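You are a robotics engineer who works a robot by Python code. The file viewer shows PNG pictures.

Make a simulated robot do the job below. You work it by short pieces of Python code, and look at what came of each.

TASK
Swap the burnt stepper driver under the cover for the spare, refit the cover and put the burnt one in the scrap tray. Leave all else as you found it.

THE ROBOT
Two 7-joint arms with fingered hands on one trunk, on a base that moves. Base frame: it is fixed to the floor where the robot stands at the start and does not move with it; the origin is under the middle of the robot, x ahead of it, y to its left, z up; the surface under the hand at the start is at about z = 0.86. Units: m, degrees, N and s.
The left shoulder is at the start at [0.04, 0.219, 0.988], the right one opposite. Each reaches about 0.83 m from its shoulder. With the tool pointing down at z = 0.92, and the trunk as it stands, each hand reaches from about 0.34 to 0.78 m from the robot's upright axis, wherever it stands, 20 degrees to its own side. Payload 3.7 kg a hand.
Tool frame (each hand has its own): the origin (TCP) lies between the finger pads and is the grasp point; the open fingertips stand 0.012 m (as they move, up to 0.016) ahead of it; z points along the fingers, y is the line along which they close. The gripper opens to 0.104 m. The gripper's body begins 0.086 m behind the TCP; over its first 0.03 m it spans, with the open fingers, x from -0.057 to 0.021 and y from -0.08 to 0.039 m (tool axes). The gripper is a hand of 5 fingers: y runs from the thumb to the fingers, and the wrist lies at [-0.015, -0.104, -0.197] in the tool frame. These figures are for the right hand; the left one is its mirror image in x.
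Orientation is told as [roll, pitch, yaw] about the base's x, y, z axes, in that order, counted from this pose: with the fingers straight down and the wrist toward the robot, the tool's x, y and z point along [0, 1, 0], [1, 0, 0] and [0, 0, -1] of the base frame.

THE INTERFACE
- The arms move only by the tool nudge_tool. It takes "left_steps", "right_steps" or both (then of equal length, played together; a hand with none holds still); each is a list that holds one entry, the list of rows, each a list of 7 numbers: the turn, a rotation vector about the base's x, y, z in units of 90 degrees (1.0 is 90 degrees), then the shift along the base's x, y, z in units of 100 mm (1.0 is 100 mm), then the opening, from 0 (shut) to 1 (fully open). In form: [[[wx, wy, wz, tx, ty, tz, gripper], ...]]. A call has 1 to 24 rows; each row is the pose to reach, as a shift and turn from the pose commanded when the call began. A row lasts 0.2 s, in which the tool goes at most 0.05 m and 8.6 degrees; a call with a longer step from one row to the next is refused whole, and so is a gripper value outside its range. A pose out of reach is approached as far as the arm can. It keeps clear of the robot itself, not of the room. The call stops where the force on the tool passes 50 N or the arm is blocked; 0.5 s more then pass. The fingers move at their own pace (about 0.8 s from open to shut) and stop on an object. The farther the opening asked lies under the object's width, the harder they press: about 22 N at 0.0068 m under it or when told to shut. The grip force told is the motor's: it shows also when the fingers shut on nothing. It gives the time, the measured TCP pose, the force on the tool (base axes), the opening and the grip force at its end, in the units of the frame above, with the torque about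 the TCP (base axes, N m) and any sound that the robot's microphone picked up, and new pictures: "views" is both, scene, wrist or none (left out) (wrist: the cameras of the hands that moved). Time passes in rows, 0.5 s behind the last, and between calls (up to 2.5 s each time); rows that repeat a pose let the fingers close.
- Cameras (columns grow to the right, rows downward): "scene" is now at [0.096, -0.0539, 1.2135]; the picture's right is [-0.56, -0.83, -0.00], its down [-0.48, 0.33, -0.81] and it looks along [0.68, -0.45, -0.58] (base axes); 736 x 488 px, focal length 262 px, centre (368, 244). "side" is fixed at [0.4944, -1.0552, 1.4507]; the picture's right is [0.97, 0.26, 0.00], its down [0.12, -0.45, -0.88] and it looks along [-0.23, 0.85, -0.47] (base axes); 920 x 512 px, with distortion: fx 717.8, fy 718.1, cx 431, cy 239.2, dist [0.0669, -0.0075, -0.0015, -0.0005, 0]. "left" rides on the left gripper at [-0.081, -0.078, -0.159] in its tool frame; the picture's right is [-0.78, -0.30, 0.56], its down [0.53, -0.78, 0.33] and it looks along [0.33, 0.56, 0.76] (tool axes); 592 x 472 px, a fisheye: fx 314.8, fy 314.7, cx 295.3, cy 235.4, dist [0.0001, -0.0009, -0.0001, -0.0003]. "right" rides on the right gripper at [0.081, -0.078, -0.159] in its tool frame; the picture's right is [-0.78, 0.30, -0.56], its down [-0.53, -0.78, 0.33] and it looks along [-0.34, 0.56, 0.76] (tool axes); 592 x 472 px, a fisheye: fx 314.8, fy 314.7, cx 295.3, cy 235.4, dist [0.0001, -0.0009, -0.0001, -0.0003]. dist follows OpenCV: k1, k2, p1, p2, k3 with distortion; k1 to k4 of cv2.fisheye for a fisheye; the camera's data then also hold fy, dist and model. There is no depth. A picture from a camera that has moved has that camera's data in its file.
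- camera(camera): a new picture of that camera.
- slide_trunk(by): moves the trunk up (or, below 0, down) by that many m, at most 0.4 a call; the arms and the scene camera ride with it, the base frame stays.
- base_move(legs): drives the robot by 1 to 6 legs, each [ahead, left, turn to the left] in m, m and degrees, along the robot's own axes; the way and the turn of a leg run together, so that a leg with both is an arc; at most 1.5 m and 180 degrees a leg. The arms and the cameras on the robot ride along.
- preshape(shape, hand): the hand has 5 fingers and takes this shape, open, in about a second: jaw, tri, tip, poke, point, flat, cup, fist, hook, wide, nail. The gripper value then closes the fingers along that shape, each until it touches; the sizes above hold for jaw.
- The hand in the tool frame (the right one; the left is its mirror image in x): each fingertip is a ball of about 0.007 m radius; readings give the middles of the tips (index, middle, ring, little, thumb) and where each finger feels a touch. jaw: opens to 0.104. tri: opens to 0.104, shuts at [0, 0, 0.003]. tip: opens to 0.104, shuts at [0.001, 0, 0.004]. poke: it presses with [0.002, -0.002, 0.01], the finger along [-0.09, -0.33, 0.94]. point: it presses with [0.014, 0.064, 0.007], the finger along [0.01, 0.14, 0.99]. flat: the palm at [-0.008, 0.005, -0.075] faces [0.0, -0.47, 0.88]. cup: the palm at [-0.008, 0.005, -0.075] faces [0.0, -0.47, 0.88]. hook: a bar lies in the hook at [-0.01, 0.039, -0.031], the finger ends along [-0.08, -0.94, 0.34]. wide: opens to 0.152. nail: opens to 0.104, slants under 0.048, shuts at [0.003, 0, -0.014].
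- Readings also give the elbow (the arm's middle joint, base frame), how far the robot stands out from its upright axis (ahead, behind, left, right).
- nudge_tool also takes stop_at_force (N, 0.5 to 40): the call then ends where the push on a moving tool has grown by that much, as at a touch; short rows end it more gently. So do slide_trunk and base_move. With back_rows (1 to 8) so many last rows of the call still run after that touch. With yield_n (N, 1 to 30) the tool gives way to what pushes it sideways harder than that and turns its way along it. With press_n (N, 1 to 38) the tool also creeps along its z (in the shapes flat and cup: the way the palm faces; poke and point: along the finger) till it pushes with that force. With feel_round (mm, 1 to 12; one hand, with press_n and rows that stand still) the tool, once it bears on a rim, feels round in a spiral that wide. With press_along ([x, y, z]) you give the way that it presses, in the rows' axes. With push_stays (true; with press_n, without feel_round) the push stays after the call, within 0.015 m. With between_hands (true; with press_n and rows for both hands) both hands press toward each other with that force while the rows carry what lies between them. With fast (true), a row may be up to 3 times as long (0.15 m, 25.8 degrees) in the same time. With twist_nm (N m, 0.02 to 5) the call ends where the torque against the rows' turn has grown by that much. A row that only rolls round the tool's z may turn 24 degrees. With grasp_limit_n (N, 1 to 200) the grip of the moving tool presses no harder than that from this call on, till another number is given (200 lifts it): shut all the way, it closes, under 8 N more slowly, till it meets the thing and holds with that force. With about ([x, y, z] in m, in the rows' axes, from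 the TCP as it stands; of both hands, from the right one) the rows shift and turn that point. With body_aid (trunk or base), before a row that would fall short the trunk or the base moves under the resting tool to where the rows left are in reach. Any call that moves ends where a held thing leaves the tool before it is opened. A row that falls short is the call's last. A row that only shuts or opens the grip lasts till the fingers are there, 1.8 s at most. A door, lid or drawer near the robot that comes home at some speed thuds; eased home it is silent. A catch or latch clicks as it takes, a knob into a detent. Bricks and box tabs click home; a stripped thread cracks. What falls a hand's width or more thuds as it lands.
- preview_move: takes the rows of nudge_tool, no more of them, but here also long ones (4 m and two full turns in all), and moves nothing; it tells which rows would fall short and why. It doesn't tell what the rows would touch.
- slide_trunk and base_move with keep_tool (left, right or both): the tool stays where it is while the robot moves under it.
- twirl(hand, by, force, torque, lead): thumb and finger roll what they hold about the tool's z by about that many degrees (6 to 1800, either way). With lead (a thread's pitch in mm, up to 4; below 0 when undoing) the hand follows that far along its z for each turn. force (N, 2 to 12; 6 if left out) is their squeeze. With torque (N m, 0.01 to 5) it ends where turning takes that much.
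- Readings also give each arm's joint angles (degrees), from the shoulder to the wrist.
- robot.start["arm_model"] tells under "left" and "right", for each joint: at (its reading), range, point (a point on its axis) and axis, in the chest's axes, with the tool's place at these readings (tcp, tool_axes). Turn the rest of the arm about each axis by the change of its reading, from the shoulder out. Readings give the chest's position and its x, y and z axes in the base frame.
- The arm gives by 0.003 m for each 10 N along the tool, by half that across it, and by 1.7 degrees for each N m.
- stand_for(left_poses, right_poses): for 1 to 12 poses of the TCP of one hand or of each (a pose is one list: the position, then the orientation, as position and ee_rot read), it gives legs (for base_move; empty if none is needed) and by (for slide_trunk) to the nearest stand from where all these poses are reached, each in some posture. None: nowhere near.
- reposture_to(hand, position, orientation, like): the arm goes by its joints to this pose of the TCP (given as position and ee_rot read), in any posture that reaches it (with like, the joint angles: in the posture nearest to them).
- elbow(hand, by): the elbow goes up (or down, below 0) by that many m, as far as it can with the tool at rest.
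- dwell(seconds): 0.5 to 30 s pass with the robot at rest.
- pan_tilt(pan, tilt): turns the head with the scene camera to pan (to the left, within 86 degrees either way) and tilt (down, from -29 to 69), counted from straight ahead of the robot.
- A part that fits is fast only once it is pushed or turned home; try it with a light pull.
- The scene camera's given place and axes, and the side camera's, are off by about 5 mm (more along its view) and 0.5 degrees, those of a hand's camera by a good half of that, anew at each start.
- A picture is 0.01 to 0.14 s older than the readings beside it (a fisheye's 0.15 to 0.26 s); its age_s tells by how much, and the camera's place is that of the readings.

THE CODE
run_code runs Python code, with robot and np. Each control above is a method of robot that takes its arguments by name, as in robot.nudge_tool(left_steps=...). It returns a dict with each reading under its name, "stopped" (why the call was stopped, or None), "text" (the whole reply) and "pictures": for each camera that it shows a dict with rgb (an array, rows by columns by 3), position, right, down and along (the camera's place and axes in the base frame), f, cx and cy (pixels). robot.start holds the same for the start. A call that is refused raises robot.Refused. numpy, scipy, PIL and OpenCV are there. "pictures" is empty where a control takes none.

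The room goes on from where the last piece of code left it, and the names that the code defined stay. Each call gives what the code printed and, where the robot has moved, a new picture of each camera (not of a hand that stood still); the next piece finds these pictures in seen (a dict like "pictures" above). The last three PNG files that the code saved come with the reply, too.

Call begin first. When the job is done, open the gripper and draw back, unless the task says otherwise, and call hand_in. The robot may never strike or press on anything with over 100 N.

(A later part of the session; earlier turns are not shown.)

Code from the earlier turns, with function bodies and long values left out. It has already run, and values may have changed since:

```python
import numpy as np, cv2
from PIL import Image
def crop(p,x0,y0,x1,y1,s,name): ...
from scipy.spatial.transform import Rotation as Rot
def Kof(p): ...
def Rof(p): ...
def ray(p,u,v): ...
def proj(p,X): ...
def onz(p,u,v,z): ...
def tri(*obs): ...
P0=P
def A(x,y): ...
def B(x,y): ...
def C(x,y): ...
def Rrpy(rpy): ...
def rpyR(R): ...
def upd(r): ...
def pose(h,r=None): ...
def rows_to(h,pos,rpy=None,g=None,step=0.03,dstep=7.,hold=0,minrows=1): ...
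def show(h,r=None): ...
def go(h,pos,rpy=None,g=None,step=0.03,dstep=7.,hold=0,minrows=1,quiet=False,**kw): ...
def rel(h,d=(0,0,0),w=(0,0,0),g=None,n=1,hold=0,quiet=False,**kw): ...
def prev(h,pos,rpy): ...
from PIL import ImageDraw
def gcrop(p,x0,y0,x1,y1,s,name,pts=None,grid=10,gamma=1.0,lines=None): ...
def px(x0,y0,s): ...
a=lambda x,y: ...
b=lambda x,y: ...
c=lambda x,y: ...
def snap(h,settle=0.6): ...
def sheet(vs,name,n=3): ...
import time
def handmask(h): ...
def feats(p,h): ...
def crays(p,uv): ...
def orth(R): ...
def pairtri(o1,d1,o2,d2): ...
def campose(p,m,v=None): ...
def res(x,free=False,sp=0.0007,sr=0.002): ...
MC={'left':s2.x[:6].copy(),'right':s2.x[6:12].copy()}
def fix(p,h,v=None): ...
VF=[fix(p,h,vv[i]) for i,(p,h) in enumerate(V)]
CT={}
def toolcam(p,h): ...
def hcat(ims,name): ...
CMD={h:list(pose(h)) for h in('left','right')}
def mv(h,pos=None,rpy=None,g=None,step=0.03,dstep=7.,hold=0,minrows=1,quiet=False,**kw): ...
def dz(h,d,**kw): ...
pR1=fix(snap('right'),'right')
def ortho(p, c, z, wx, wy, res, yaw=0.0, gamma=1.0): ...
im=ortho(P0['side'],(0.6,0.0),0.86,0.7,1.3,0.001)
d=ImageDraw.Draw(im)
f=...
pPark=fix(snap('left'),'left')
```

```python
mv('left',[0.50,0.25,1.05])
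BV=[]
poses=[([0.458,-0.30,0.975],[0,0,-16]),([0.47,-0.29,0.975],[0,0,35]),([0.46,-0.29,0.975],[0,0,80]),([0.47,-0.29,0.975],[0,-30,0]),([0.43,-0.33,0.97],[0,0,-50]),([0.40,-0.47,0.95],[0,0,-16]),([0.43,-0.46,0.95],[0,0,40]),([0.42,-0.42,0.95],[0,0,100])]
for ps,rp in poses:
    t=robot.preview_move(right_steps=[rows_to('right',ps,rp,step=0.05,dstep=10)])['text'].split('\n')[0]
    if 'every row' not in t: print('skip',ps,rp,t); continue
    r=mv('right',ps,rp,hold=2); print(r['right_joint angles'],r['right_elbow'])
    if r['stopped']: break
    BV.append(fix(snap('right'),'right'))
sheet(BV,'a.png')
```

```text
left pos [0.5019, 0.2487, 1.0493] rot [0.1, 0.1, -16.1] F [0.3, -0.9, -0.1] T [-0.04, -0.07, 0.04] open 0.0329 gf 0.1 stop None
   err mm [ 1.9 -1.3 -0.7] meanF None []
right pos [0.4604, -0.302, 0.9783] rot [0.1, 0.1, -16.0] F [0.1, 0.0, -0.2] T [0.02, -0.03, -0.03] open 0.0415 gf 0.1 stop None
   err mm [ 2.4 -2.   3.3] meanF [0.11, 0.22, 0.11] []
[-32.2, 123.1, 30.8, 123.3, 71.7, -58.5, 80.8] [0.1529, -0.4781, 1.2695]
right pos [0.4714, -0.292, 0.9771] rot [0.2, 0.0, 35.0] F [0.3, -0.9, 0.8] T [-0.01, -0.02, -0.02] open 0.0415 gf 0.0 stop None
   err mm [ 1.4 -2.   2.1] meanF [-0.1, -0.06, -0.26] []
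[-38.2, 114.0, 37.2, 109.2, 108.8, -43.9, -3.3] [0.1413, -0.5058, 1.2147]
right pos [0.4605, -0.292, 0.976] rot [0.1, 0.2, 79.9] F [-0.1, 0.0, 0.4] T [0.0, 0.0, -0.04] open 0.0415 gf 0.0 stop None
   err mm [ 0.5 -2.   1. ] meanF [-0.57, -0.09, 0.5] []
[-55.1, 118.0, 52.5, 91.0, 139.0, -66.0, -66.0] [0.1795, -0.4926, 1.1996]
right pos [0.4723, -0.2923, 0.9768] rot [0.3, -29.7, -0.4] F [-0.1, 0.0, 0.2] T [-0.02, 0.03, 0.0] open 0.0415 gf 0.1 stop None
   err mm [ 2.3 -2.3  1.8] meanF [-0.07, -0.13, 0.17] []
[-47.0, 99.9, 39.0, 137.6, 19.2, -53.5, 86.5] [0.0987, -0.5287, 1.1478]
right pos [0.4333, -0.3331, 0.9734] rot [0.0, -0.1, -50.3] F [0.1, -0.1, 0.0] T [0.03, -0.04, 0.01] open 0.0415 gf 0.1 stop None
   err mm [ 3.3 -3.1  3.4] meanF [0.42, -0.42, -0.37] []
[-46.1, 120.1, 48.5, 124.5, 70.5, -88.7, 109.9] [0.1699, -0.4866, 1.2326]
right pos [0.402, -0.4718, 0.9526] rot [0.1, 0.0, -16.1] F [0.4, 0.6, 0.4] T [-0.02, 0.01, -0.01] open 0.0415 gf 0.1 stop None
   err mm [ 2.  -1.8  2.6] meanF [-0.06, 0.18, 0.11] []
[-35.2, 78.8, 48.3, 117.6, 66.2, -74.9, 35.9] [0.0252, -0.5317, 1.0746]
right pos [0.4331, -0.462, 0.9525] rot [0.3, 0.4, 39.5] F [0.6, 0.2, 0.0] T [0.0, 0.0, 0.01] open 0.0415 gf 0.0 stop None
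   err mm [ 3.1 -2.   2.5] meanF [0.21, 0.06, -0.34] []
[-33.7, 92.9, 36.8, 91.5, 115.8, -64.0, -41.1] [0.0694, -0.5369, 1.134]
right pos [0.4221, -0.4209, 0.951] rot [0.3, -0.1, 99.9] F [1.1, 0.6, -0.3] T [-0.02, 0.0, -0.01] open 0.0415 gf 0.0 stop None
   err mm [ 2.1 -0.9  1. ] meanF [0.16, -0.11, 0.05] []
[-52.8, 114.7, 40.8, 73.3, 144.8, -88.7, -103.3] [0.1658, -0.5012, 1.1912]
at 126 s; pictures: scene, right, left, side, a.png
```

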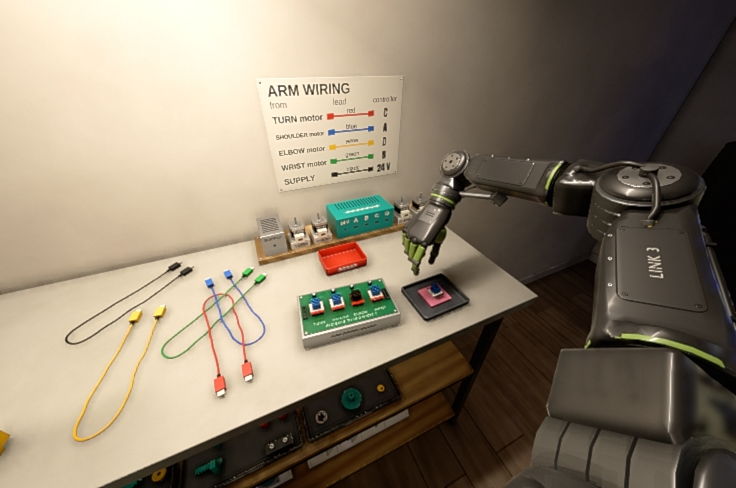

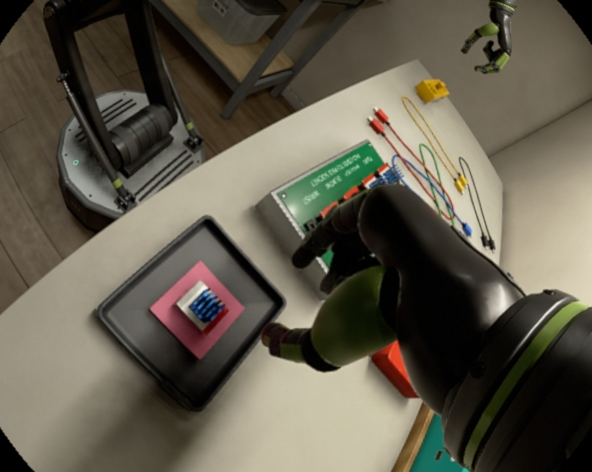

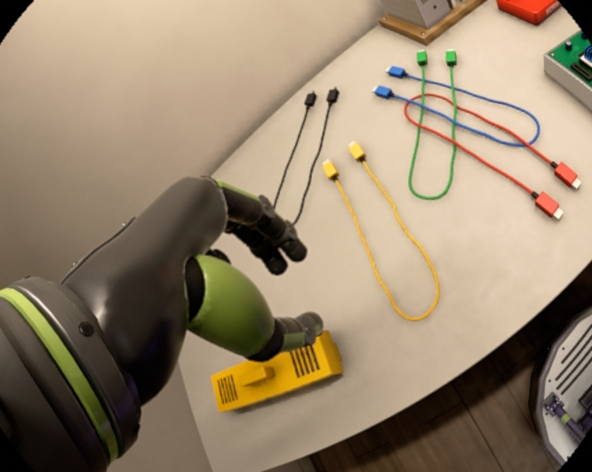

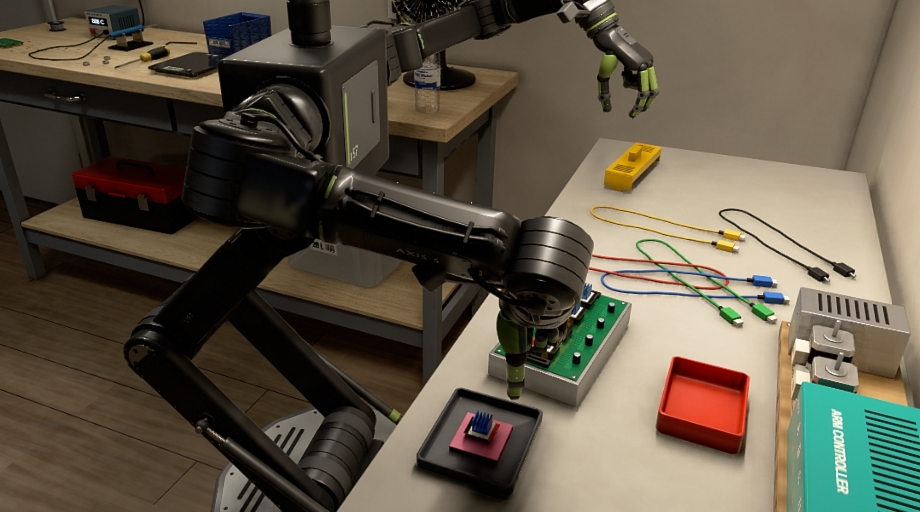

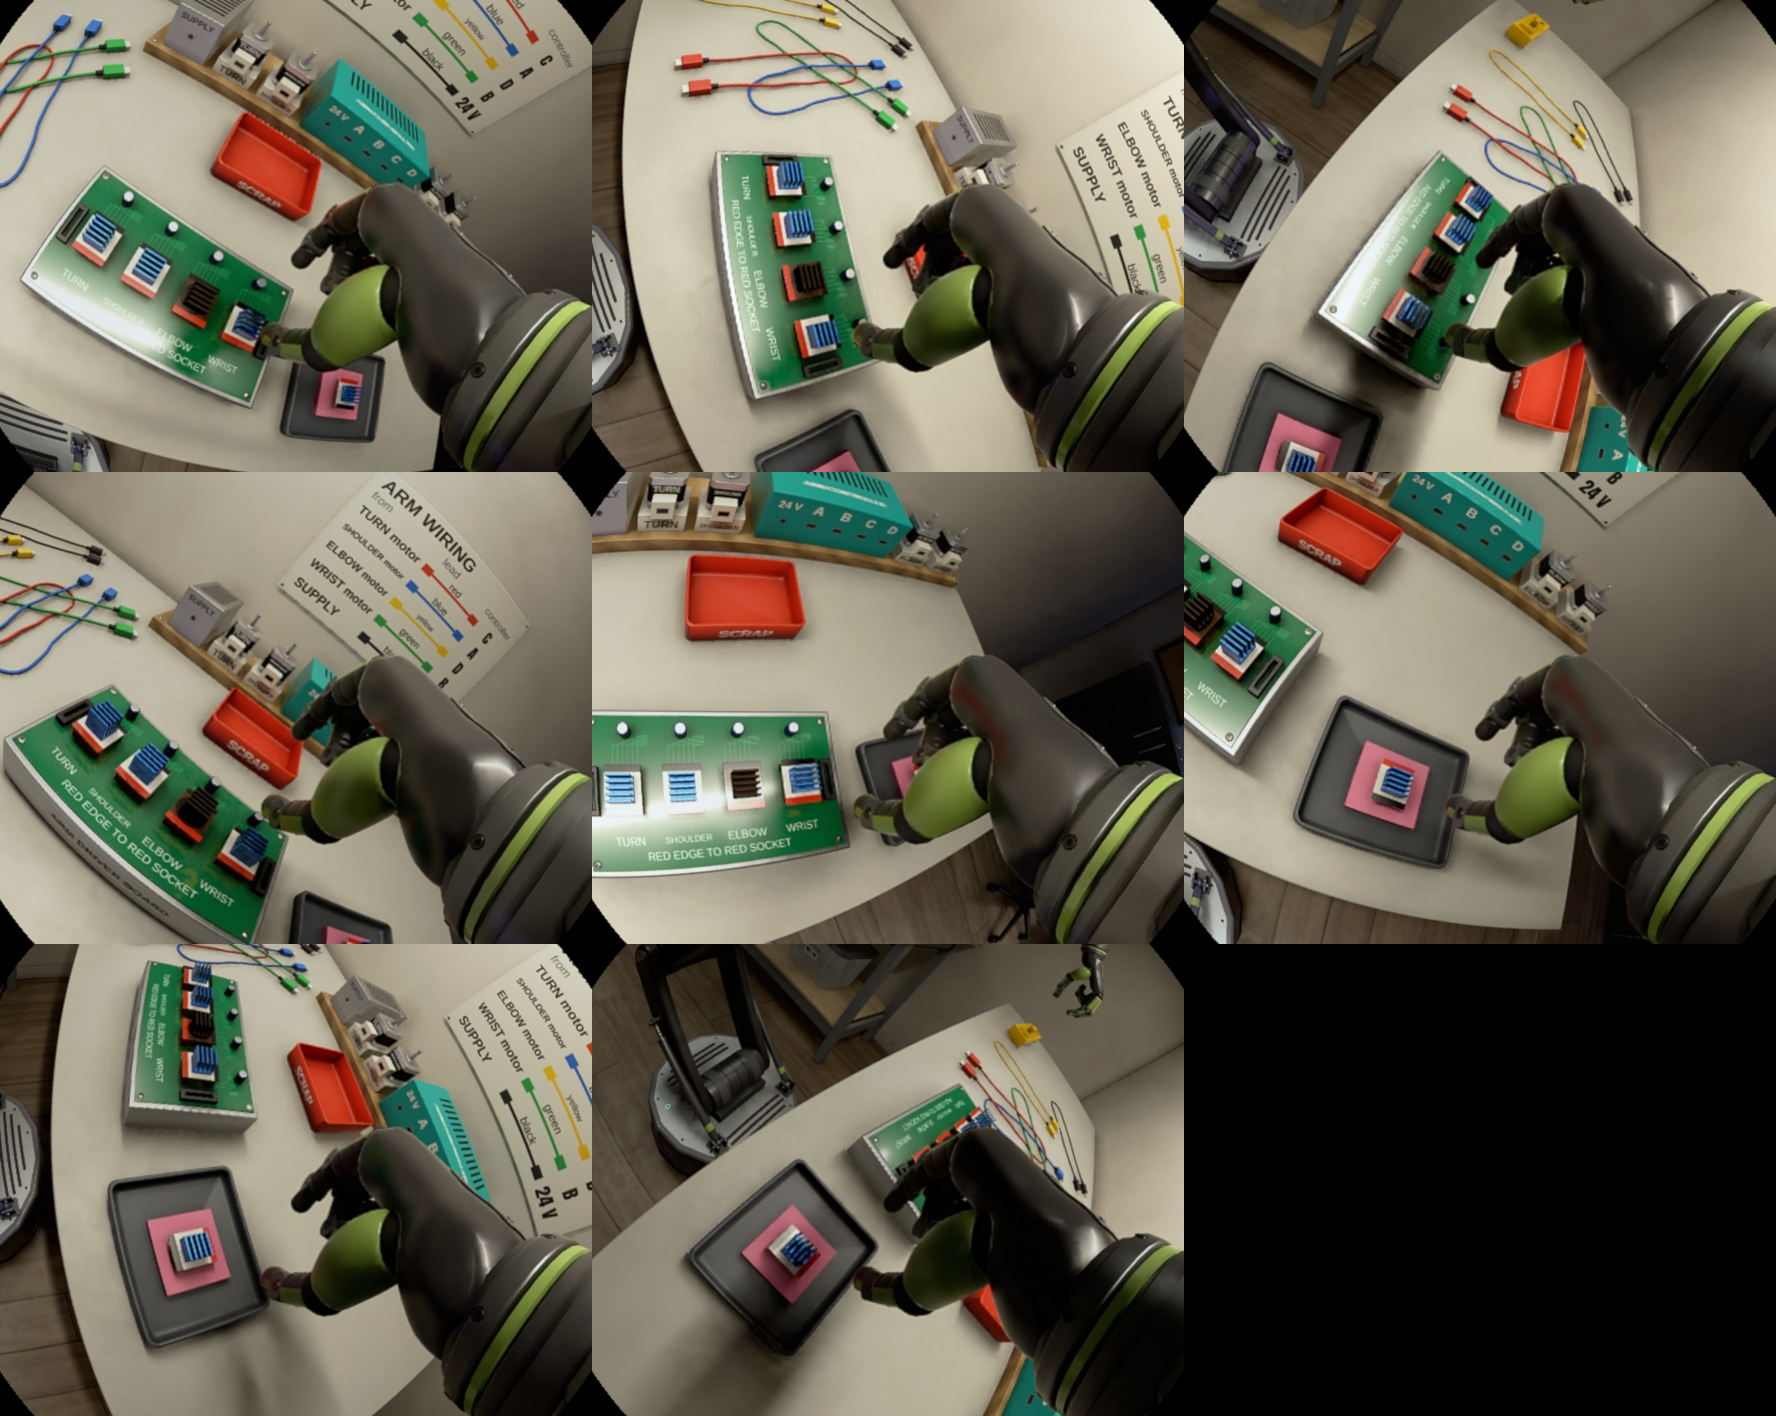

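```python
import scipy.sparse as sp, scipy.sparse.linalg as spl
t0=time.time()
CMD['right'][0]=CMD['right'][0]+[0.0021,-0.002,0.0021]
ALL=[dict(v) for v in VF]+[pR1]+BV
for p in ALL:
    p['uv'],p['de']=feats(p,p['hand']); p['cr']=crays(p,p['uv'])
def match(d1,d2,ratio=0.78):
    Sx=d1@d2.T; j=Sx.argmax(1); b=Sx[np.arange(len(j)),j].copy(); back=Sx.argmax(0)
    Sx[np.arange(len(j)),j]=-1; s2_=Sx.max(1)
    ok=(np.sqrt(np.maximum(2-2*b,0))<ratio*np.sqrt(2-2*s2_))&(back[j]==np.arange(len(j)))
    return np.c_[np.nonzero(ok)[0],j[ok]]
par={}
def find(a):
    while par.setdefault(a,a)!=a: par[a]=par[par[a]]; a=par[a]
    return a
for i in range(len(ALL)):
    for j in range(i+1,len(ALL)):
        g=match(ALL[i]['de'],ALL[j]['de'])
        if len(g)<5: continue
        X,e,t1,t2=pairtri(ALL[i]['position'],ALL[i]['cr'][g[:,0]]@Rof(ALL[i]).T,ALL[j]['position'],ALL[j]['cr'][g[:,1]]@Rof(ALL[j]).T)
        ok=(abs(e)<0.007)&(t1>0.1)&(t2>0.1)&(X[:,2]>0.85)&(X[:,0]<1.0)&(X[:,0]>0.3)&(t1<1.0)
        for a_,b_ in g[ok]: par[find((i,a_))]=find((j,b_))
tr={}
for k in list(par): tr.setdefault(find(k),[]).append(k)
TR=[];XP=[]
for t in tr.values():
    if len(t)<3 or len(set(i for i,_ in t))<len(t): continue
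    o=np.array([ALL[i]['position'] for i,_ in t]); d=np.array([Rof(ALL[i])@ALL[i]['cr'][k] for i,k in t])
    Mx=np.eye(3)-d[:,:,None]*d[:,None,:]; X=np.linalg.solve(Mx.sum(0),np.einsum('nij,nj->i',Mx,o))
    q=X-o; q/=np.linalg.norm(q,axis=1,keepdims=True)
    if np.linalg.norm(q-d,axis=1).max()>0.012 or (d@d.T).min()>0.99: continue
    TR.append(t);XP.append(X)
XP=np.array(XP); print(len(TR),sum(map(len,TR)),time.time()-t0)
vi=np.array([i for t in TR for i,_ in t]); pi=np.array([n for n,t in enumerate(TR) for _ in t]); ob=np.array([ALL[i]['cr'][k] for t in TR for i,k in t])
def tang(ob):
    e1=np.cross(ob,[0,1,0.]); e1/=np.linalg.norm(e1,axis=1,keepdims=True); return np.stack([e1,np.cross(ob,e1)],1)
Tn=tang(ob)
def skew(v):
    z=np.zeros(len(v)); return np.stack([np.c_[z,-v[:,2],v[:,1]],np.c_[v[:,2],z,-v[:,0]],np.c_[-v[:,1],v[:,0],z]],1)
nv=len(ALL); hidx=np.array([0 if p['hand']=='left' else 1 for p in ALL])
mm_=np.array([MC['left'],MC['right']]); vw=np.zeros((nv,6))
for it in range(12):
    cp=[campose(p['raw'],mm_[hidx[i]],vw[i]) for i,p in enumerate(ALL)]
    O=np.array([c[0] for c in cp])[vi]; Rr=np.array([c[1] for c in cp])[vi]
    w=XP[pi]-O; dist=np.linalg.norm(w,axis=1); cdir=np.einsum('nji,nj->ni',Rr,w)
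    rr=np.einsum('nij,nj->ni',Tn,cdir)/dist[:,None]*315
    Jc=Tn/dist[:,None,None]*315; JX=Jc@Rr.transpose(0,2,1)
    Jv=np.concatenate([-JX,JX@skew(w)],2); Jm=np.concatenate([-Jc,Jc@skew(cdir)],2)
    e=np.linalg.norm(rr,axis=1); W=1/np.sqrt(1+(e/0.4)**2)/0.3
    n=len(vi); rows=np.arange(2*n).reshape(n,2,1)
    def blk(J,c0):
        k=J.shape[2]; return (J*W[:,None,None]).ravel(),np.broadcast_to(rows,J.shape).ravel(),np.broadcast_to(c0[:,None,None]+np.arange(k),J.shape).ravel()
    bs=[blk(Jm,hidx[vi]*6),blk(Jv,12+vi*6),blk(JX,12+6*nv+3*pi)]
    N=12+6*nv+3*len(XP)
    J=sp.csr_matrix((np.concatenate([b[0] for b in bs]),(np.concatenate([b[1] for b in bs]),np.concatenate([b[2] for b in bs]))),shape=(2*n,N))
    pw=np.r_[np.tile([1/0.004**2]*3+[1/0.006**2]*3,2),np.tile([1/0.0007**2]*3+[1/0.0012**2]*3,nv),np.full(3*len(XP),1.)]
    x0=np.r_[mm_.ravel(),vw.ravel(),np.zeros(3*len(XP))]
    H=(J.T@J+sp.diags(pw)).tocsc(); dx=spl.spsolve(H,-(J.T@(rr*W[:,None]).ravel())-pw*x0)
    mm_=mm_+dx[:12].reshape(2,6); vw=vw+dx[12:12+6*nv].reshape(-1,6); XP=XP+dx[12+6*nv:].reshape(-1,3)
print(np.median(e),mm_[:,:3]*1000,np.degrees(mm_[:,3:]),vw[:,:3].std(0)*1000,np.degrees(vw[:,3:].std(0)),time.time()-t0)
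MC={'left':mm_[0].copy(),'right':mm_[1].copy()}
for i,p in enumerate(ALL):
    o,R=campose(p['raw'],mm_[hidx[i]],vw[i]); p['position']=o; p['right'],p['down'],p['along']=R.T
for h in('left','right'):
    fs=[fix(p['raw'],h) for p in ALL if p['hand']==h and 'tcp' in p]
    CT[h]=(np.mean([p['Rt'].T@(p['position']-p['tcp']) for p in fs],0),orth(np.mean([p['Rt'].T@Rof(p) for p in fs],0)))
    print(h,len(fs),CT[h][0])
BV=ALL[-8:]; pR1=ALL[-9]
good=np.array([np.max(e[pi==k])<1.2 for k in range(len(XP))])
MAPD=np.array([ALL[i]['de'][k] for n_,t in enumerate(TR) if good[n_] for i,k in t]); MAPX=np.array([XP[n_] for n_,t in enumerate(TR) if good[n_] for _ in t])
print(good.sum())
OB=np.array([0.4644,-0.2392,0.]); 
def ortho_grid(p,c,z,wx,wy,res,yaw,gamma=0.8,tick=0.005):
    im=ortho(p,c,z,wx,wy,res,yaw,gamma); d=ImageDraw.Draw(im); W_,H_=im.size
    for t in np.arange(-round(wy/2/tick),round(wy/2/tick)+1)*tick:
        X=W_/2-t/res; d.line([X,0,X,8],fill=(0,255,255)); d.text((X+2,8),'%d'%round(t*1000),fill=(0,255,255))
    for t in np.arange(-round(wx/2/tick),round(wx/2/tick)+1)*tick:
        Y=H_/2-t/res; d.line([0,Y,8,Y],fill=(0,255,255)); d.text((10,Y-5),'%d'%round(t*1000),fill=(0,255,255))
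    return im
hcat([gcrop(BV[0],110,235,230,340,7,None,gamma=0.7),gcrop(BV[1],170,200,270,310,7,None,gamma=0.7)],'a.png')
hcat([gcrop(BV[3],105,260,230,385,7,None,gamma=0.7),gcrop(BV[4],60,280,180,350,7,None,gamma=0.9)],'b.png')
hcat([gcrop(BV[5],175,275,245,345,8,None,gamma=0.8),gcrop(BV[6],155,270,230,345,8,None,gamma=0.8),gcrop(BV[7],165,270,240,345,8,None,gamma=0.7)],'c.png')
```

```text
1515 9752 10.371996402740479
0.19080428930258614 [[ 5.205   1.1798 -2.68  ]
 [-0.5    -2.2654 -4.678 ]] [[-0.0715  0.0542  0.2425]
 [-0.0313  0.2088 -0.2848]] [0.8272 0.7384 0.7375] [0.0623 0.0566 0.0498] 27.341205835342407
left 8 [-0.0852 -0.0815 -0.1583]
right 18 [ 0.0833 -0.0793 -0.1626]
1092
at 126 s; pictures: a.png, b.png, c.png
```

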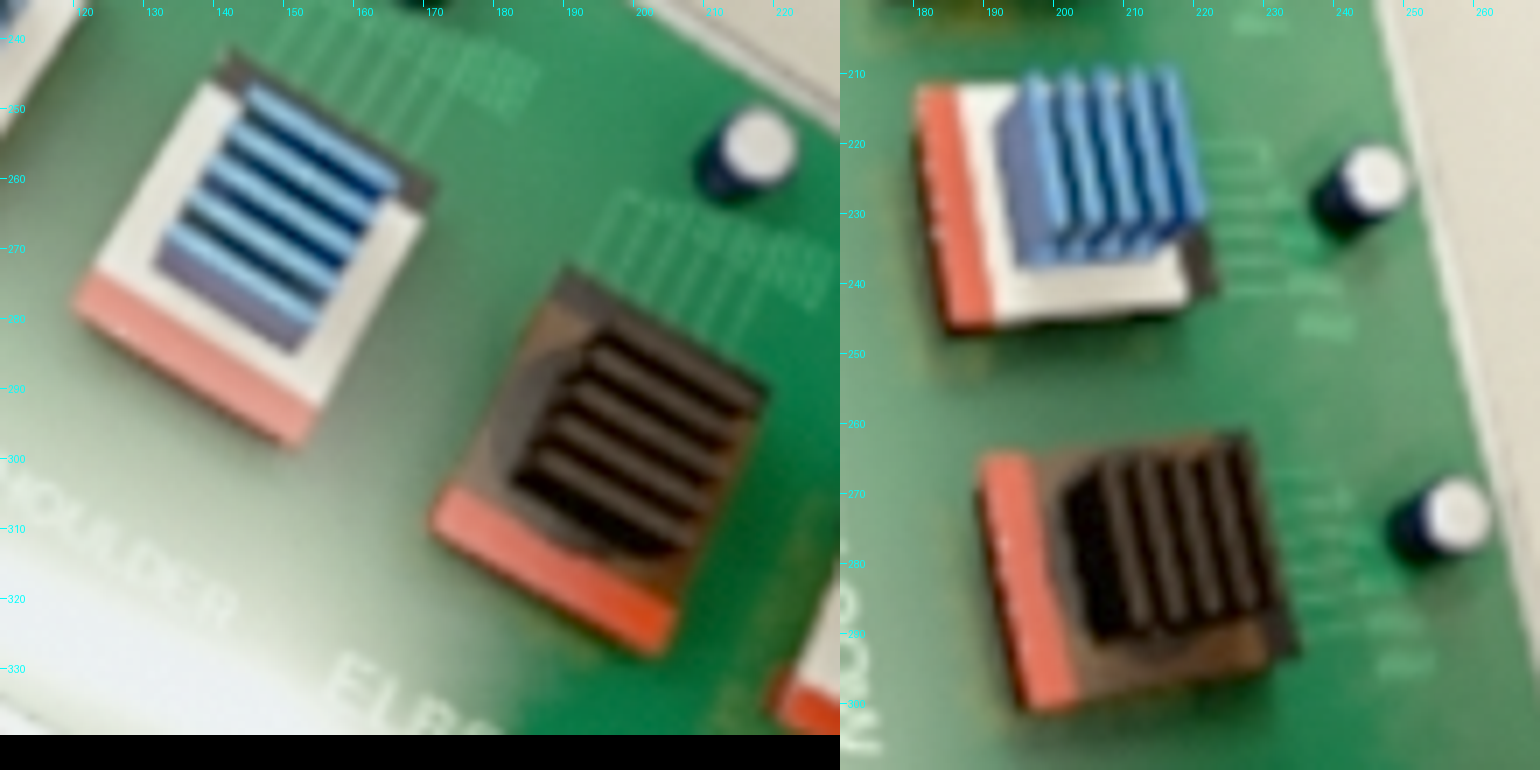

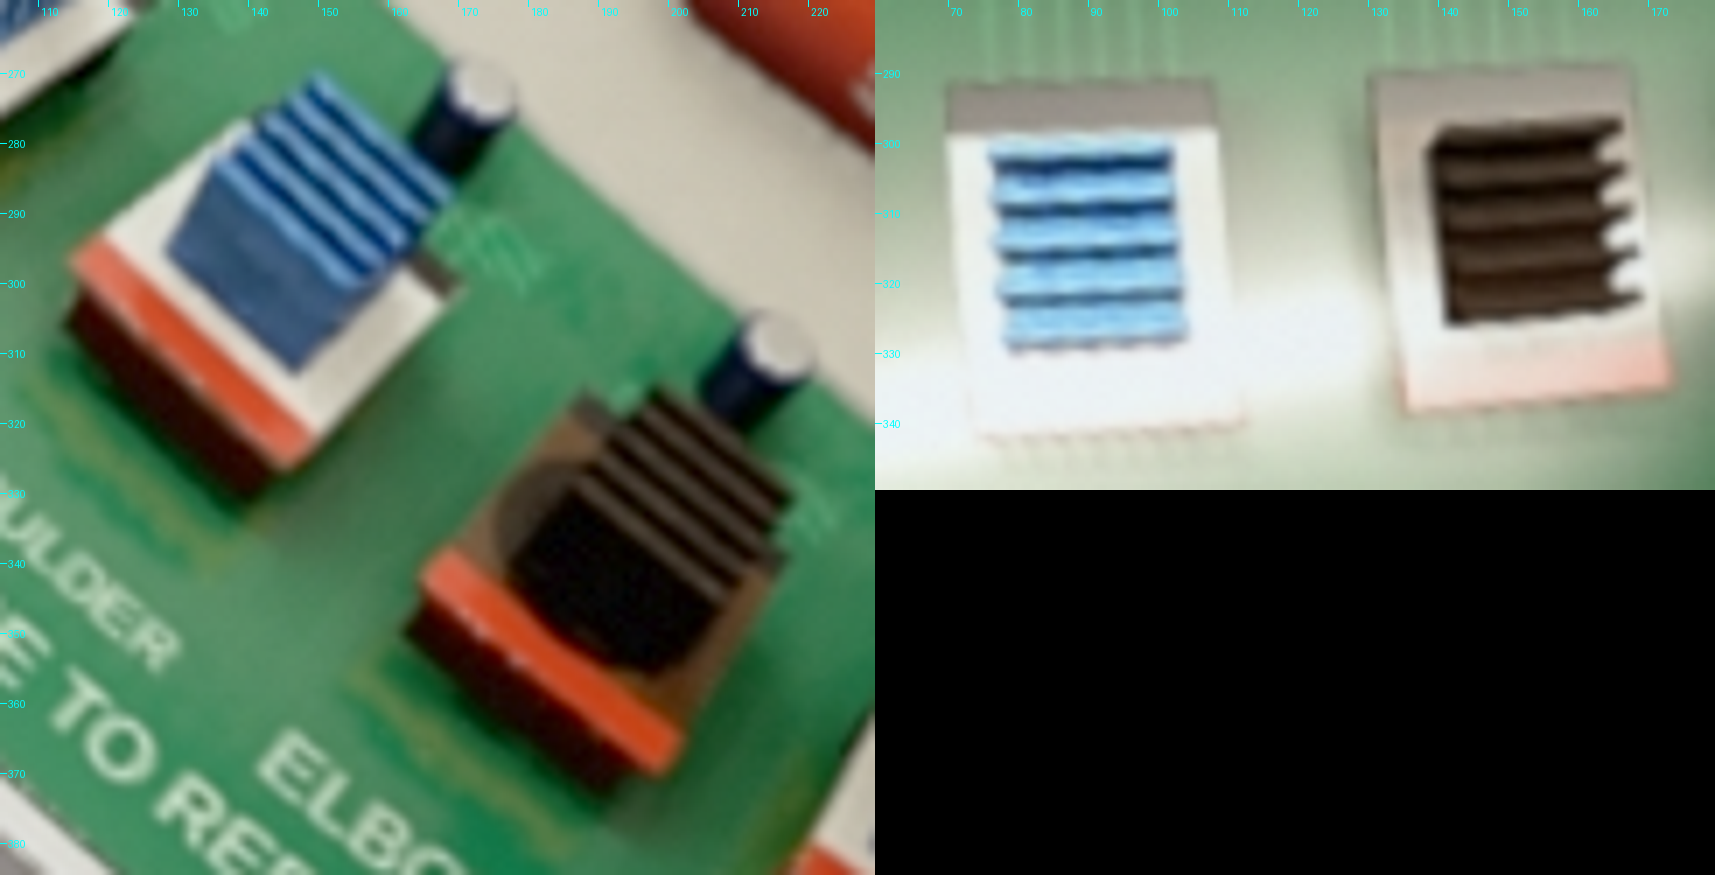

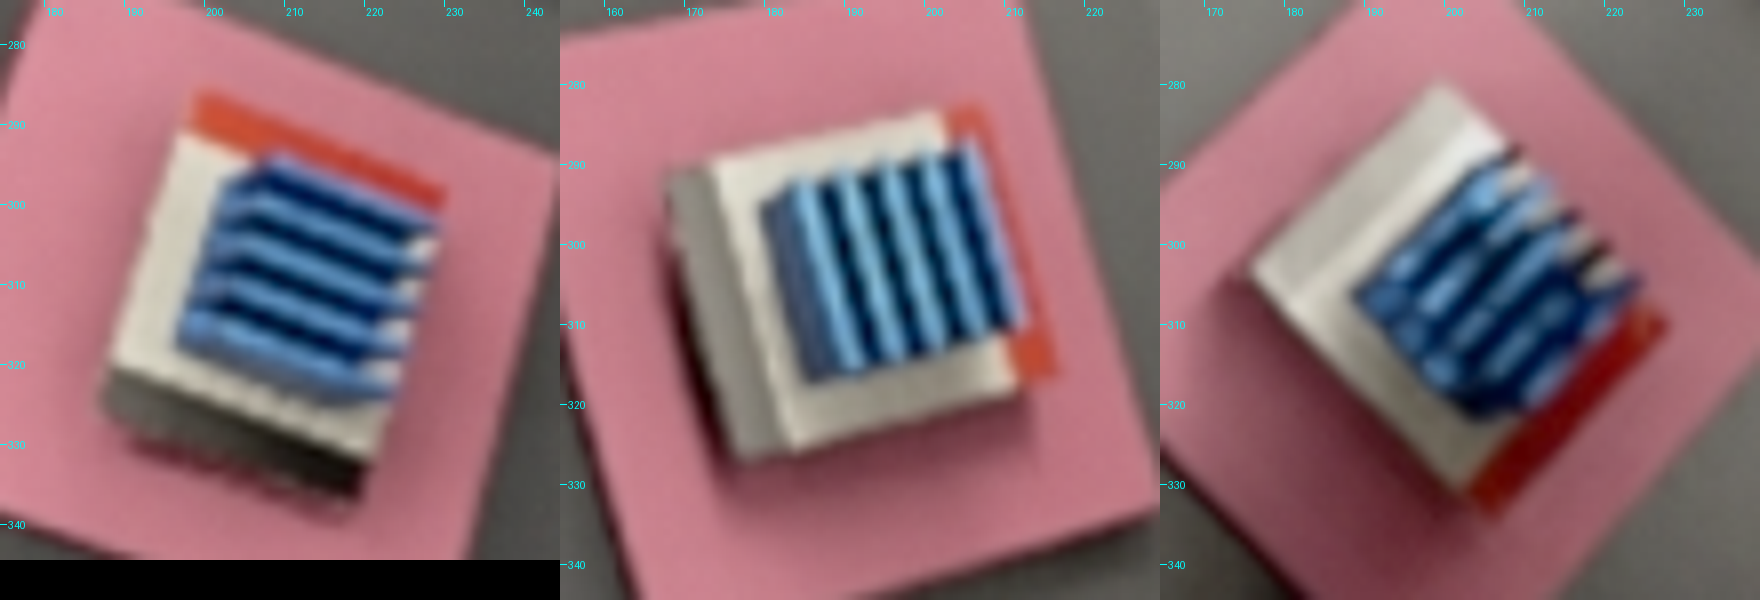

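```python
v0=lambda x,y:px(110,235,7)(BV[0],x,y)
v1=lambda x,y:px(170,200,7)(BV[1],x-840,y)
v3=lambda x,y:px(105,260,7)(BV[3],x,y)
v4=lambda x,y:px(60,280,7)(BV[4],x-875,y)
v5=lambda x,y:px(175,275,8)(BV[5],x,y)
v6=lambda x,y:px(155,270,8)(BV[6],x-560,y)
v7=lambda x,y:px(165,270,8)(BV[7],x-1160,y)
# driver frame: x from the red edge to the black edge, y to the left, z up from the PCB's top
OBS={'sh':{'NL':[v0(70,305),v1(915,85),v3(66,260)],'NR':[v0(298,452),v1(950,332),v3(290,474)],'FL':[v0(232,45),v4(946,85)],'FR':[v0(440,180),v1(1222,292),v3(465,288),v4(1214,78)],
  'hNL':[v0(162,238),v1(1026,70),v3(213,165)],'hNR':[v0(312,330),v1(1055,228),v3(352,290)],'hFL':[v0(252,83),v1(1178,66),v3(320,70)],'hFR':[v0(402,180),v1(1205,215),v3(457,188)]},
 'el':{'NL':[v0(428,522),v1(980,455),v3(418,578),v4(1407,414)],'NR':[v0(662,660),v1(1032,712),v3(662,778),v4(1672,388)],'FL':[v0(566,263),v1(1247,430),v3(585,390),v4(1370,73)],'FR':[v0(772,390),v1(1302,655),v3(790,556),v4(1632,63)]},
 'sp':{'NL':[v5(449,187),v6(1059,378),v7(1492,521)],'NR':[v5(202,90),v6(982,101),v7(1671,320)],'FL':[v5(360,503),v6(738,463),v7(1250,268)],'FR':[v5(97,405),v6(664,168),v7(1442,82)]}}
for nme,o in OBS.items():
    Xs={}
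    for k,v in o.items():
        Xs[k],e=tri(*v); print(nme,k,Xs[k],e)
    c=np.mean([Xs[k] for k in('NL','NR','FL','FR')],0); dx=(Xs['FL']+Xs['FR']-Xs['NL']-Xs['NR'])/2; dy=(Xs['FL']-Xs['FR']+Xs['NL']-Xs['NR'])/2
    print(nme,'centre',c,'len',np.linalg.norm(dx),np.linalg.norm(dy),'yaw',np.degrees(np.arctan2(dx[1],dx[0])),np.degrees(np.arctan2(dy[1],dy[0]))-90)
print('sink base',tri(v0(152,263),v1(993,122),v3(165,250)),tri(v0(296,356),v1(1017,268),v3(297,377)))
print('socket base',onz(*v3(62,322),0.895),onz(*v3(250,500),0.895))
```

```text
sh NL [ 0.457  -0.2003  0.913 ] [0.4, 0.4, 0.2]
sh NR [ 0.4492 -0.2277  0.9116] [0.2, 0.4, 0.3]
sh FL [ 0.4891 -0.21    0.9138] [0.1, 0.1]
sh FR [ 0.482  -0.2362  0.9118] [0.3, 0.6, 0.5, 0.2]
sh hNL [ 0.4625 -0.2077  0.9291] [0.1, 0.5, 0.5]
sh hNR [ 0.4583 -0.2245  0.9283] [0.2, 0.2, 0.2]
sh hFL [ 0.4805 -0.2124  0.9287] [0.1, 0.1, 0.1]
sh hFR [ 0.4751 -0.2295  0.9298] [0.1, 0.3, 0.3]
sh centre [ 0.4693 -0.2185  0.9125] len 0.033682820689534425 0.02788915429781706 yaw -15.74543306295786 -15.567866336928802
el NL [ 0.4451 -0.2422  0.9131] [0.3, 0.2, 0.2, 0.4]
el NR [ 0.4371 -0.2695  0.9126] [0.6, 0.1, 0.0, 0.6]
el FL [ 0.4772 -0.2519  0.9117] [0.1, 0.4, 0.2, 0.2]
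el FR [ 0.4693 -0.2779  0.9127] [0.2, 0.2, 0.2, 0.5]
el centre [ 0.4572 -0.2603  0.9125] len 0.03343467904752182 0.027766358386908135 yaw -15.750469608404085 -16.58372077721252
sp NL [ 0.4083 -0.4575  0.8847] [0.3, 0.2, 0.2]
sp NR [ 0.4116 -0.4302  0.8859] [0.1, 0.2, 0.2]
sp FL [ 0.3755 -0.4528  0.8845] [0.1, 0.3, 0.3]
sp FR [ 0.3797 -0.4255  0.8843] [0.1, 0.2, 0.1]
sp centre [ 0.3938 -0.4415  0.8848] len 0.03269557765886954 0.027542435182861855 yaw 171.7096078927702 -187.8306108307545
sink base (array([ 0.4636, -0.2077,  0.914 ]), [0.1, 0.3, 0.3]) (array([ 0.4585, -0.2246,  0.9138]), [0.3, 0.2, 0.2])
socket base [ 0.4639 -0.2021  0.895 ] [ 0.4566 -0.2269  0.895 ]
at 126 s; pictures: none, as the robot has not moved
```

```python
def pv(h,pos,rpy):
    r=robot.preview_move(**{h+'_steps':[rows_to(h,pos,rpy,step=0.04,dstep=8)]}); print(pos,rpy,r['text'].split('\n')[0]); return r
r=pv('right',[0.3938,-0.4415,0.899],[0,0,172]); print(r.keys())
pv('right',[0.3938,-0.4415,0.95],[0,0,172]);
pv('right',[0.4572,-0.2603,0.926],[0,0,-16]);
pv('right',[0.4572,-0.2603,0.926],[0,0,164]);
```

```text
[0.3938, -0.4415, 0.899] [0, 0, 172] every row is in reach
dict_keys(['stopped', 'text', 'every row is in reach', 'right fingertips at the last pose, as now bent (base frame)', 'pictures'])
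[0.3938, -0.4415, 0.95] [0, 0, 172] every row is in reach
[0.4572, -0.2603, 0.926] [0, 0, -16] every row is in reach
[0.4572, -0.2603, 0.926] [0, 0, 164] right hand would fall short: row 9 (row 9: joint 1, 2 at its end (1 is at the shoulder); short by 0.003 m and 1.0 degrees; another posture of the arm reaches the last pose; with body_aid the robot looks for a place from which the rows are in reach)
at 126 s; pictures: scene, side
```

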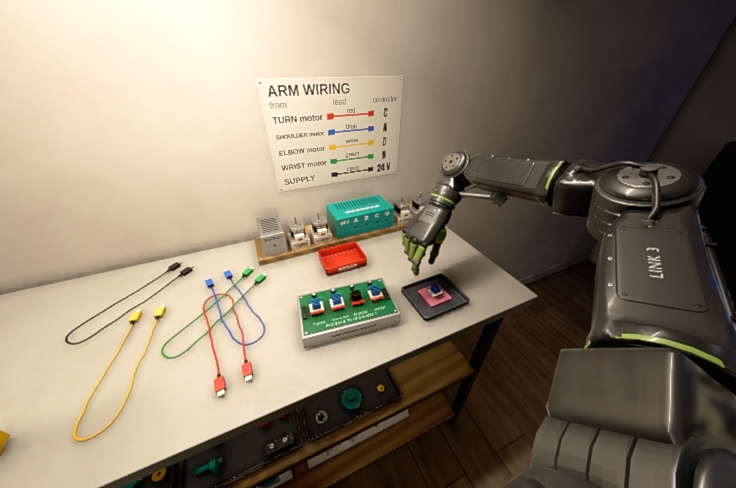

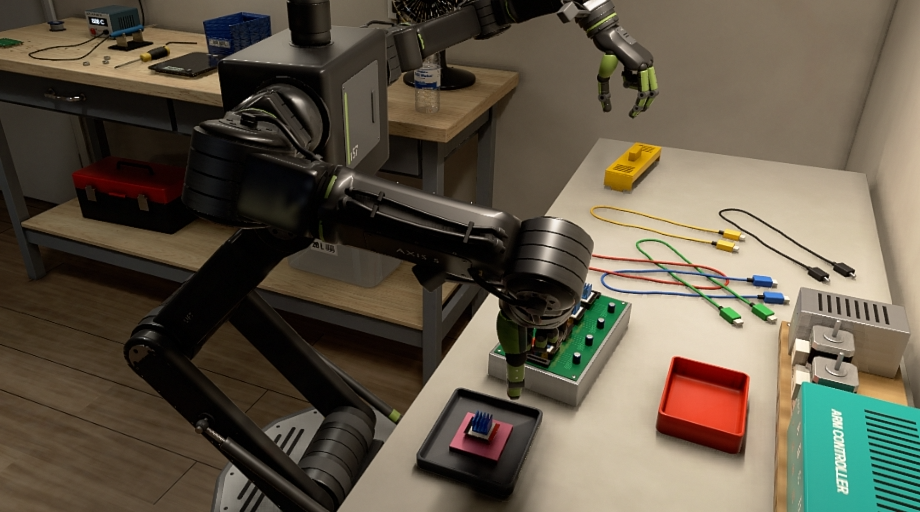

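```python
def locate(p,h,verbose=True):
    q=fix(p,h); uv,de=feats(q,h); cr=crays(q,uv)
    pu=proj(q,MAPX); front=((MAPX-q['position'])@np.array(q['along']))>0.03
    Sx=de@MAPD.T; near=(np.linalg.norm(uv[:,None]-pu[None],axis=2)<8)&front[None]
    Sx=np.where(near,Sx,-1); j=Sx.argmax(1); ok=Sx.max(1)>0.90
    X=MAPX[j[ok]]; o_=cr[ok]; T=tang(o_)
    def f(v,pr=True):
        o,R=campose(p,MC[h],v); c=(X-o)@R; c/=np.linalg.norm(c,axis=1,keepdims=True)
        return np.einsum('nij,nj->ni',T,c)*315
    v=np.zeros(6); pw=np.array([1/0.0009]*3+[1/0.0012]*3)
    for sc in (3,2,1,0.6,0.4,0.4,0.4):
        r0=f(v); W=1/np.sqrt(1+(np.linalg.norm(r0,axis=1)/sc)**2)**2/0.3
        J=np.stack([(f(v+1e-5*np.eye(6)[k])-r0)/1e-5 for k in range(6)],-1)
        A_=np.r_[(J*W[:,None,None]).reshape(-1,6),np.diag(pw)]; b_=np.r_[(r0*W[:,None]).ravel(),pw*v]
        v=v-np.linalg.lstsq(A_,b_,rcond=None)[0]
    e=np.linalg.norm(f(v),axis=1); q=fix(p,h,v)
    q['Rv']=Rof(q)@CT[h][1].T; q['pv']=q['position']-q['Rv']@CT[h][0]
    if verbose: print(h,'located: inliers',(e<0.8).sum(),'/',len(e),'shift',(v[:3]*1000).round(1),'TCP',q['pv'].round(4),rpyR(q['Rv']).round(2),'| vs cmd',((q['pv']-CMD[h][0])*1000).round(1))
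    return q
def look(h,settle=0.6): return locate(snap(h,settle),h)
EL=np.array([0.4572,-0.2603,0.9125]); YD=-15.85
def dmodel(c,R,pins=False):
    a,b=0.0165,0.0136; s,t,hh=0.009,0.0088,0.0165
    def box(a,b,z): return [np.array(x) for x in [(-a,b,z),(-a,-b,z),(a,-b,z),(a,b,z)]]
    L=[]
    for B_ in (box(a,b,0),box(s,t,hh)):
        L+=[(B_[i],B_[(i+1)%4]) for i in range(4)]
    return [(c+R@u,c+R@v) for u,v in L]
def Rz(a): return Rot.from_euler('z',a,degrees=True).as_matrix()
mv('right',[0.43,-0.40,1.0],[0,0,60])
mv('right',[EL[0],EL[1],0.985],[0,0,YD],g=0.33,hold=1)
r=mv('right',[EL[0],EL[1],0.95],hold=2); print(r['right_joint angles'],r['right_fingertips'])
p=look('right')
gcrop(p,200,220,350,370,7,'a.png',lines=dmodel(EL,Rz(YD)),gamma=0.7)
```

```text
right pos [0.4306, -0.3985, 1.0011] rot [0.0, 0.0, 59.5] F [0.0, -0.1, -0.2] T [0.03, -0.02, -0.02] open 0.0415 gf 0.1 stop None
   err mm [0.6 1.5 1.1] meanF None []
right pos [0.4576, -0.2593, 0.9854] rot [0.1, 0.2, -16.1] F [-0.2, 0.5, 0.1] T [-0.02, 0.0, 0.01] open 0.0335 gf 0.0 stop None
   err mm [0.4 1.  0.4] meanF None []
right pos [0.4573, -0.259, 0.9503] rot [0.1, 0.2, -16.1] F [0.4, 0.2, -0.8] T [0.0, -0.02, -0.01] open 0.0335 gf 0.1 stop None
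   err mm [0.1 1.3 0.3] meanF [0.08, -0.19, 0.14] []
[-36.6, 132.6, 31.0, 125.8, 68.3, -55.8, 94.2] [[0.0004, 0.025, 0.0037], [-0.009, -0.004, -0.047], [-0.0253, -0.0068, -0.0551], [-0.0362, -0.0082, -0.0619], [-0.0004, -0.0252, 0.0029]]
right located: inliers 218 / 273 shift [-1.  -0.8  0.8] TCP [ 0.4573 -0.2599  0.95  ] [  0.03   0.16 -16.1 ] | vs cmd [ 0.1  0.4 -0. ]
at 132 s; pictures: scene, right, side, a.png
```

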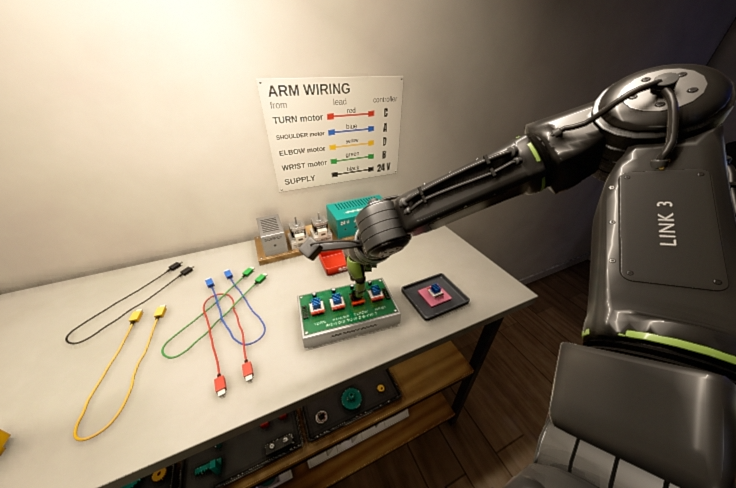

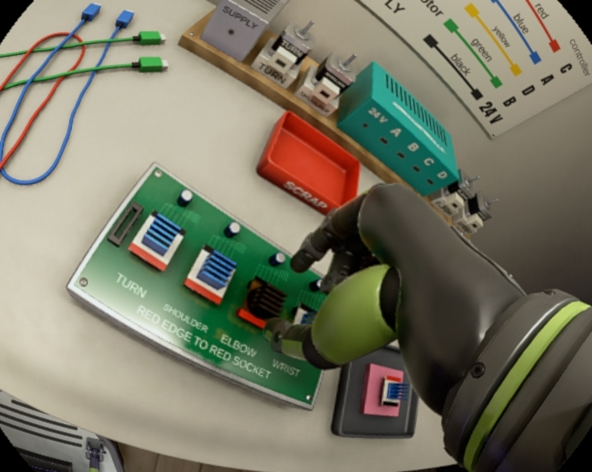

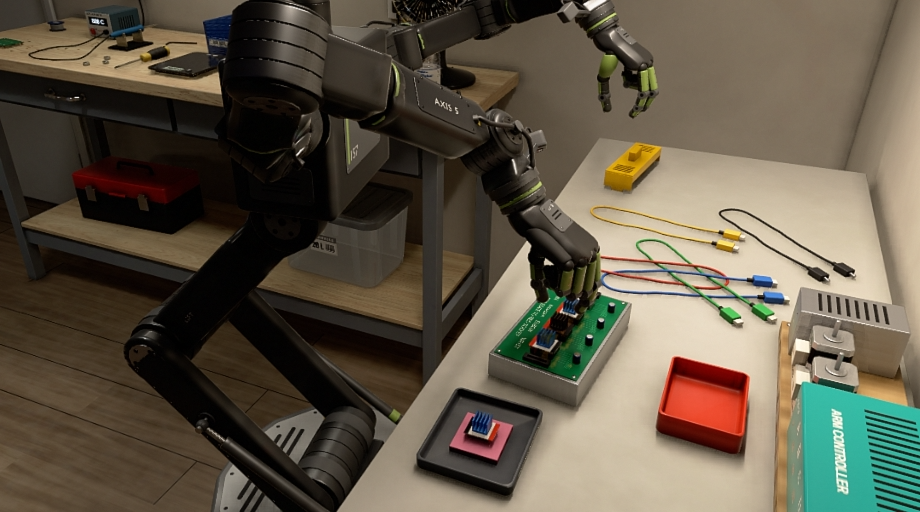

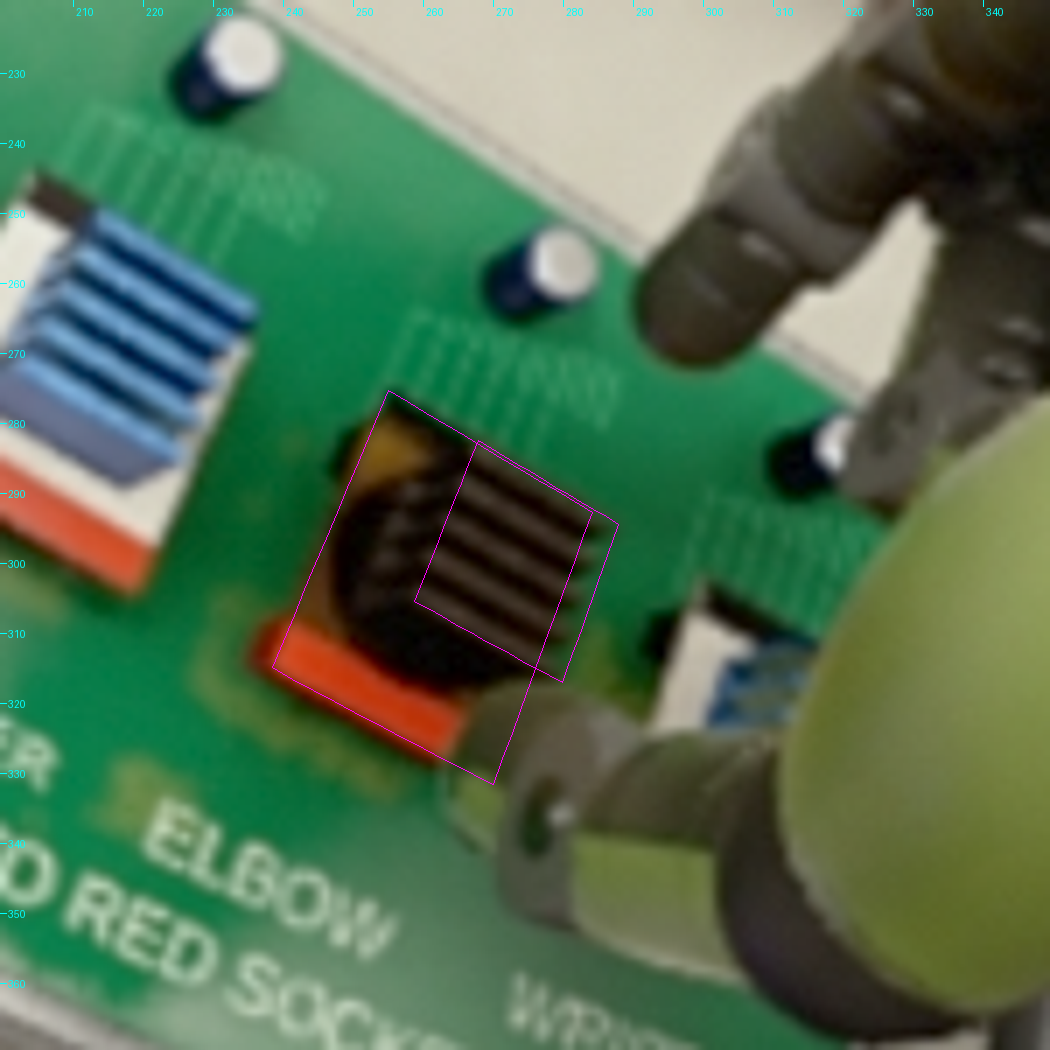

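```python
r=mv('right',[EL[0],EL[1]-0.0003,0.9265],[0,-0.1,YD+0.2],step=0.005,hold=2)
p=look('right')
r=mv('right',g=0.24,hold=2)
r=mv('right',g=0.0,hold=5); print(r['right_fingertips'])
pB=look('right'); GRIP_B=[CMD['right'][0].copy(),CMD['right'][1].copy()]
hcat([gcrop(p,220,220,350,350,6,None,lines=dmodel(EL,Rz(YD)),gamma=0.7),gcrop(pB,220,220,350,350,6,None,lines=dmodel(EL,Rz(YD)),gamma=0.7)],'a.png')
gcrop(snap('side',0),510,280,610,370,9,'b.png',gamma=0.7)
```

```text
right pos [0.4561, -0.2603, 0.9269] rot [0.1, 0.2, -16.1] F [-1.3, 0.7, -1.0] T [0.0, 0.03, 0.01] open 0.0335 gf 0.1 stop None
   err mm [-1.1  0.3  0.4] meanF [-0.42, 0.01, -0.18] []
right located: inliers 207 / 257 shift [-0.2 -0.8  1. ] TCP [ 0.4573 -0.2614  0.9275] [  0.05   0.15 -16.1 ] | vs cmd [ 0.1 -0.8  1. ]
right pos [0.4561, -0.2603, 0.9271] rot [0.1, 0.2, -16.1] F [0.2, 0.0, 0.2] T [0.02, -0.01, 0.01] open 0.0267 gf 0.0 stop None
   err mm [-1.1  0.3  0.6] meanF [0.17, 0.11, -0.05] []
right pos [0.4575, -0.2608, 0.9259] rot [0.1, 0.1, -16.2] F [-1.5, -1.3, -0.1] T [-0.02, 0.0, -0.02] open 0.0135 gf 22.0 stop None
   err mm [ 0.3 -0.2 -0.6] meanF [-0.24, -0.67, 0.09] [('right_touch', [[0.0022, 0.0097, 0.0043], None, None, None, [0.0007, -0.009, 0.0008]])]
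[[0.0021, 0.0123, 0.004], [-0.0076, -0.0036, -0.0565], [-0.0249, -0.0064, -0.0641], [-0.0357, -0.0069, -0.069], [-0.0006, -0.014, 0.0021]]
right located: inliers 192 / 246 shift [-0.2 -0.7  0.9] TCP [ 0.457  -0.262   0.9272] [  0.03   0.1  -16.19] | vs cmd [-0.2 -1.4  0.7]
at 138 s; pictures: scene, right, side, a.png, b.png
```

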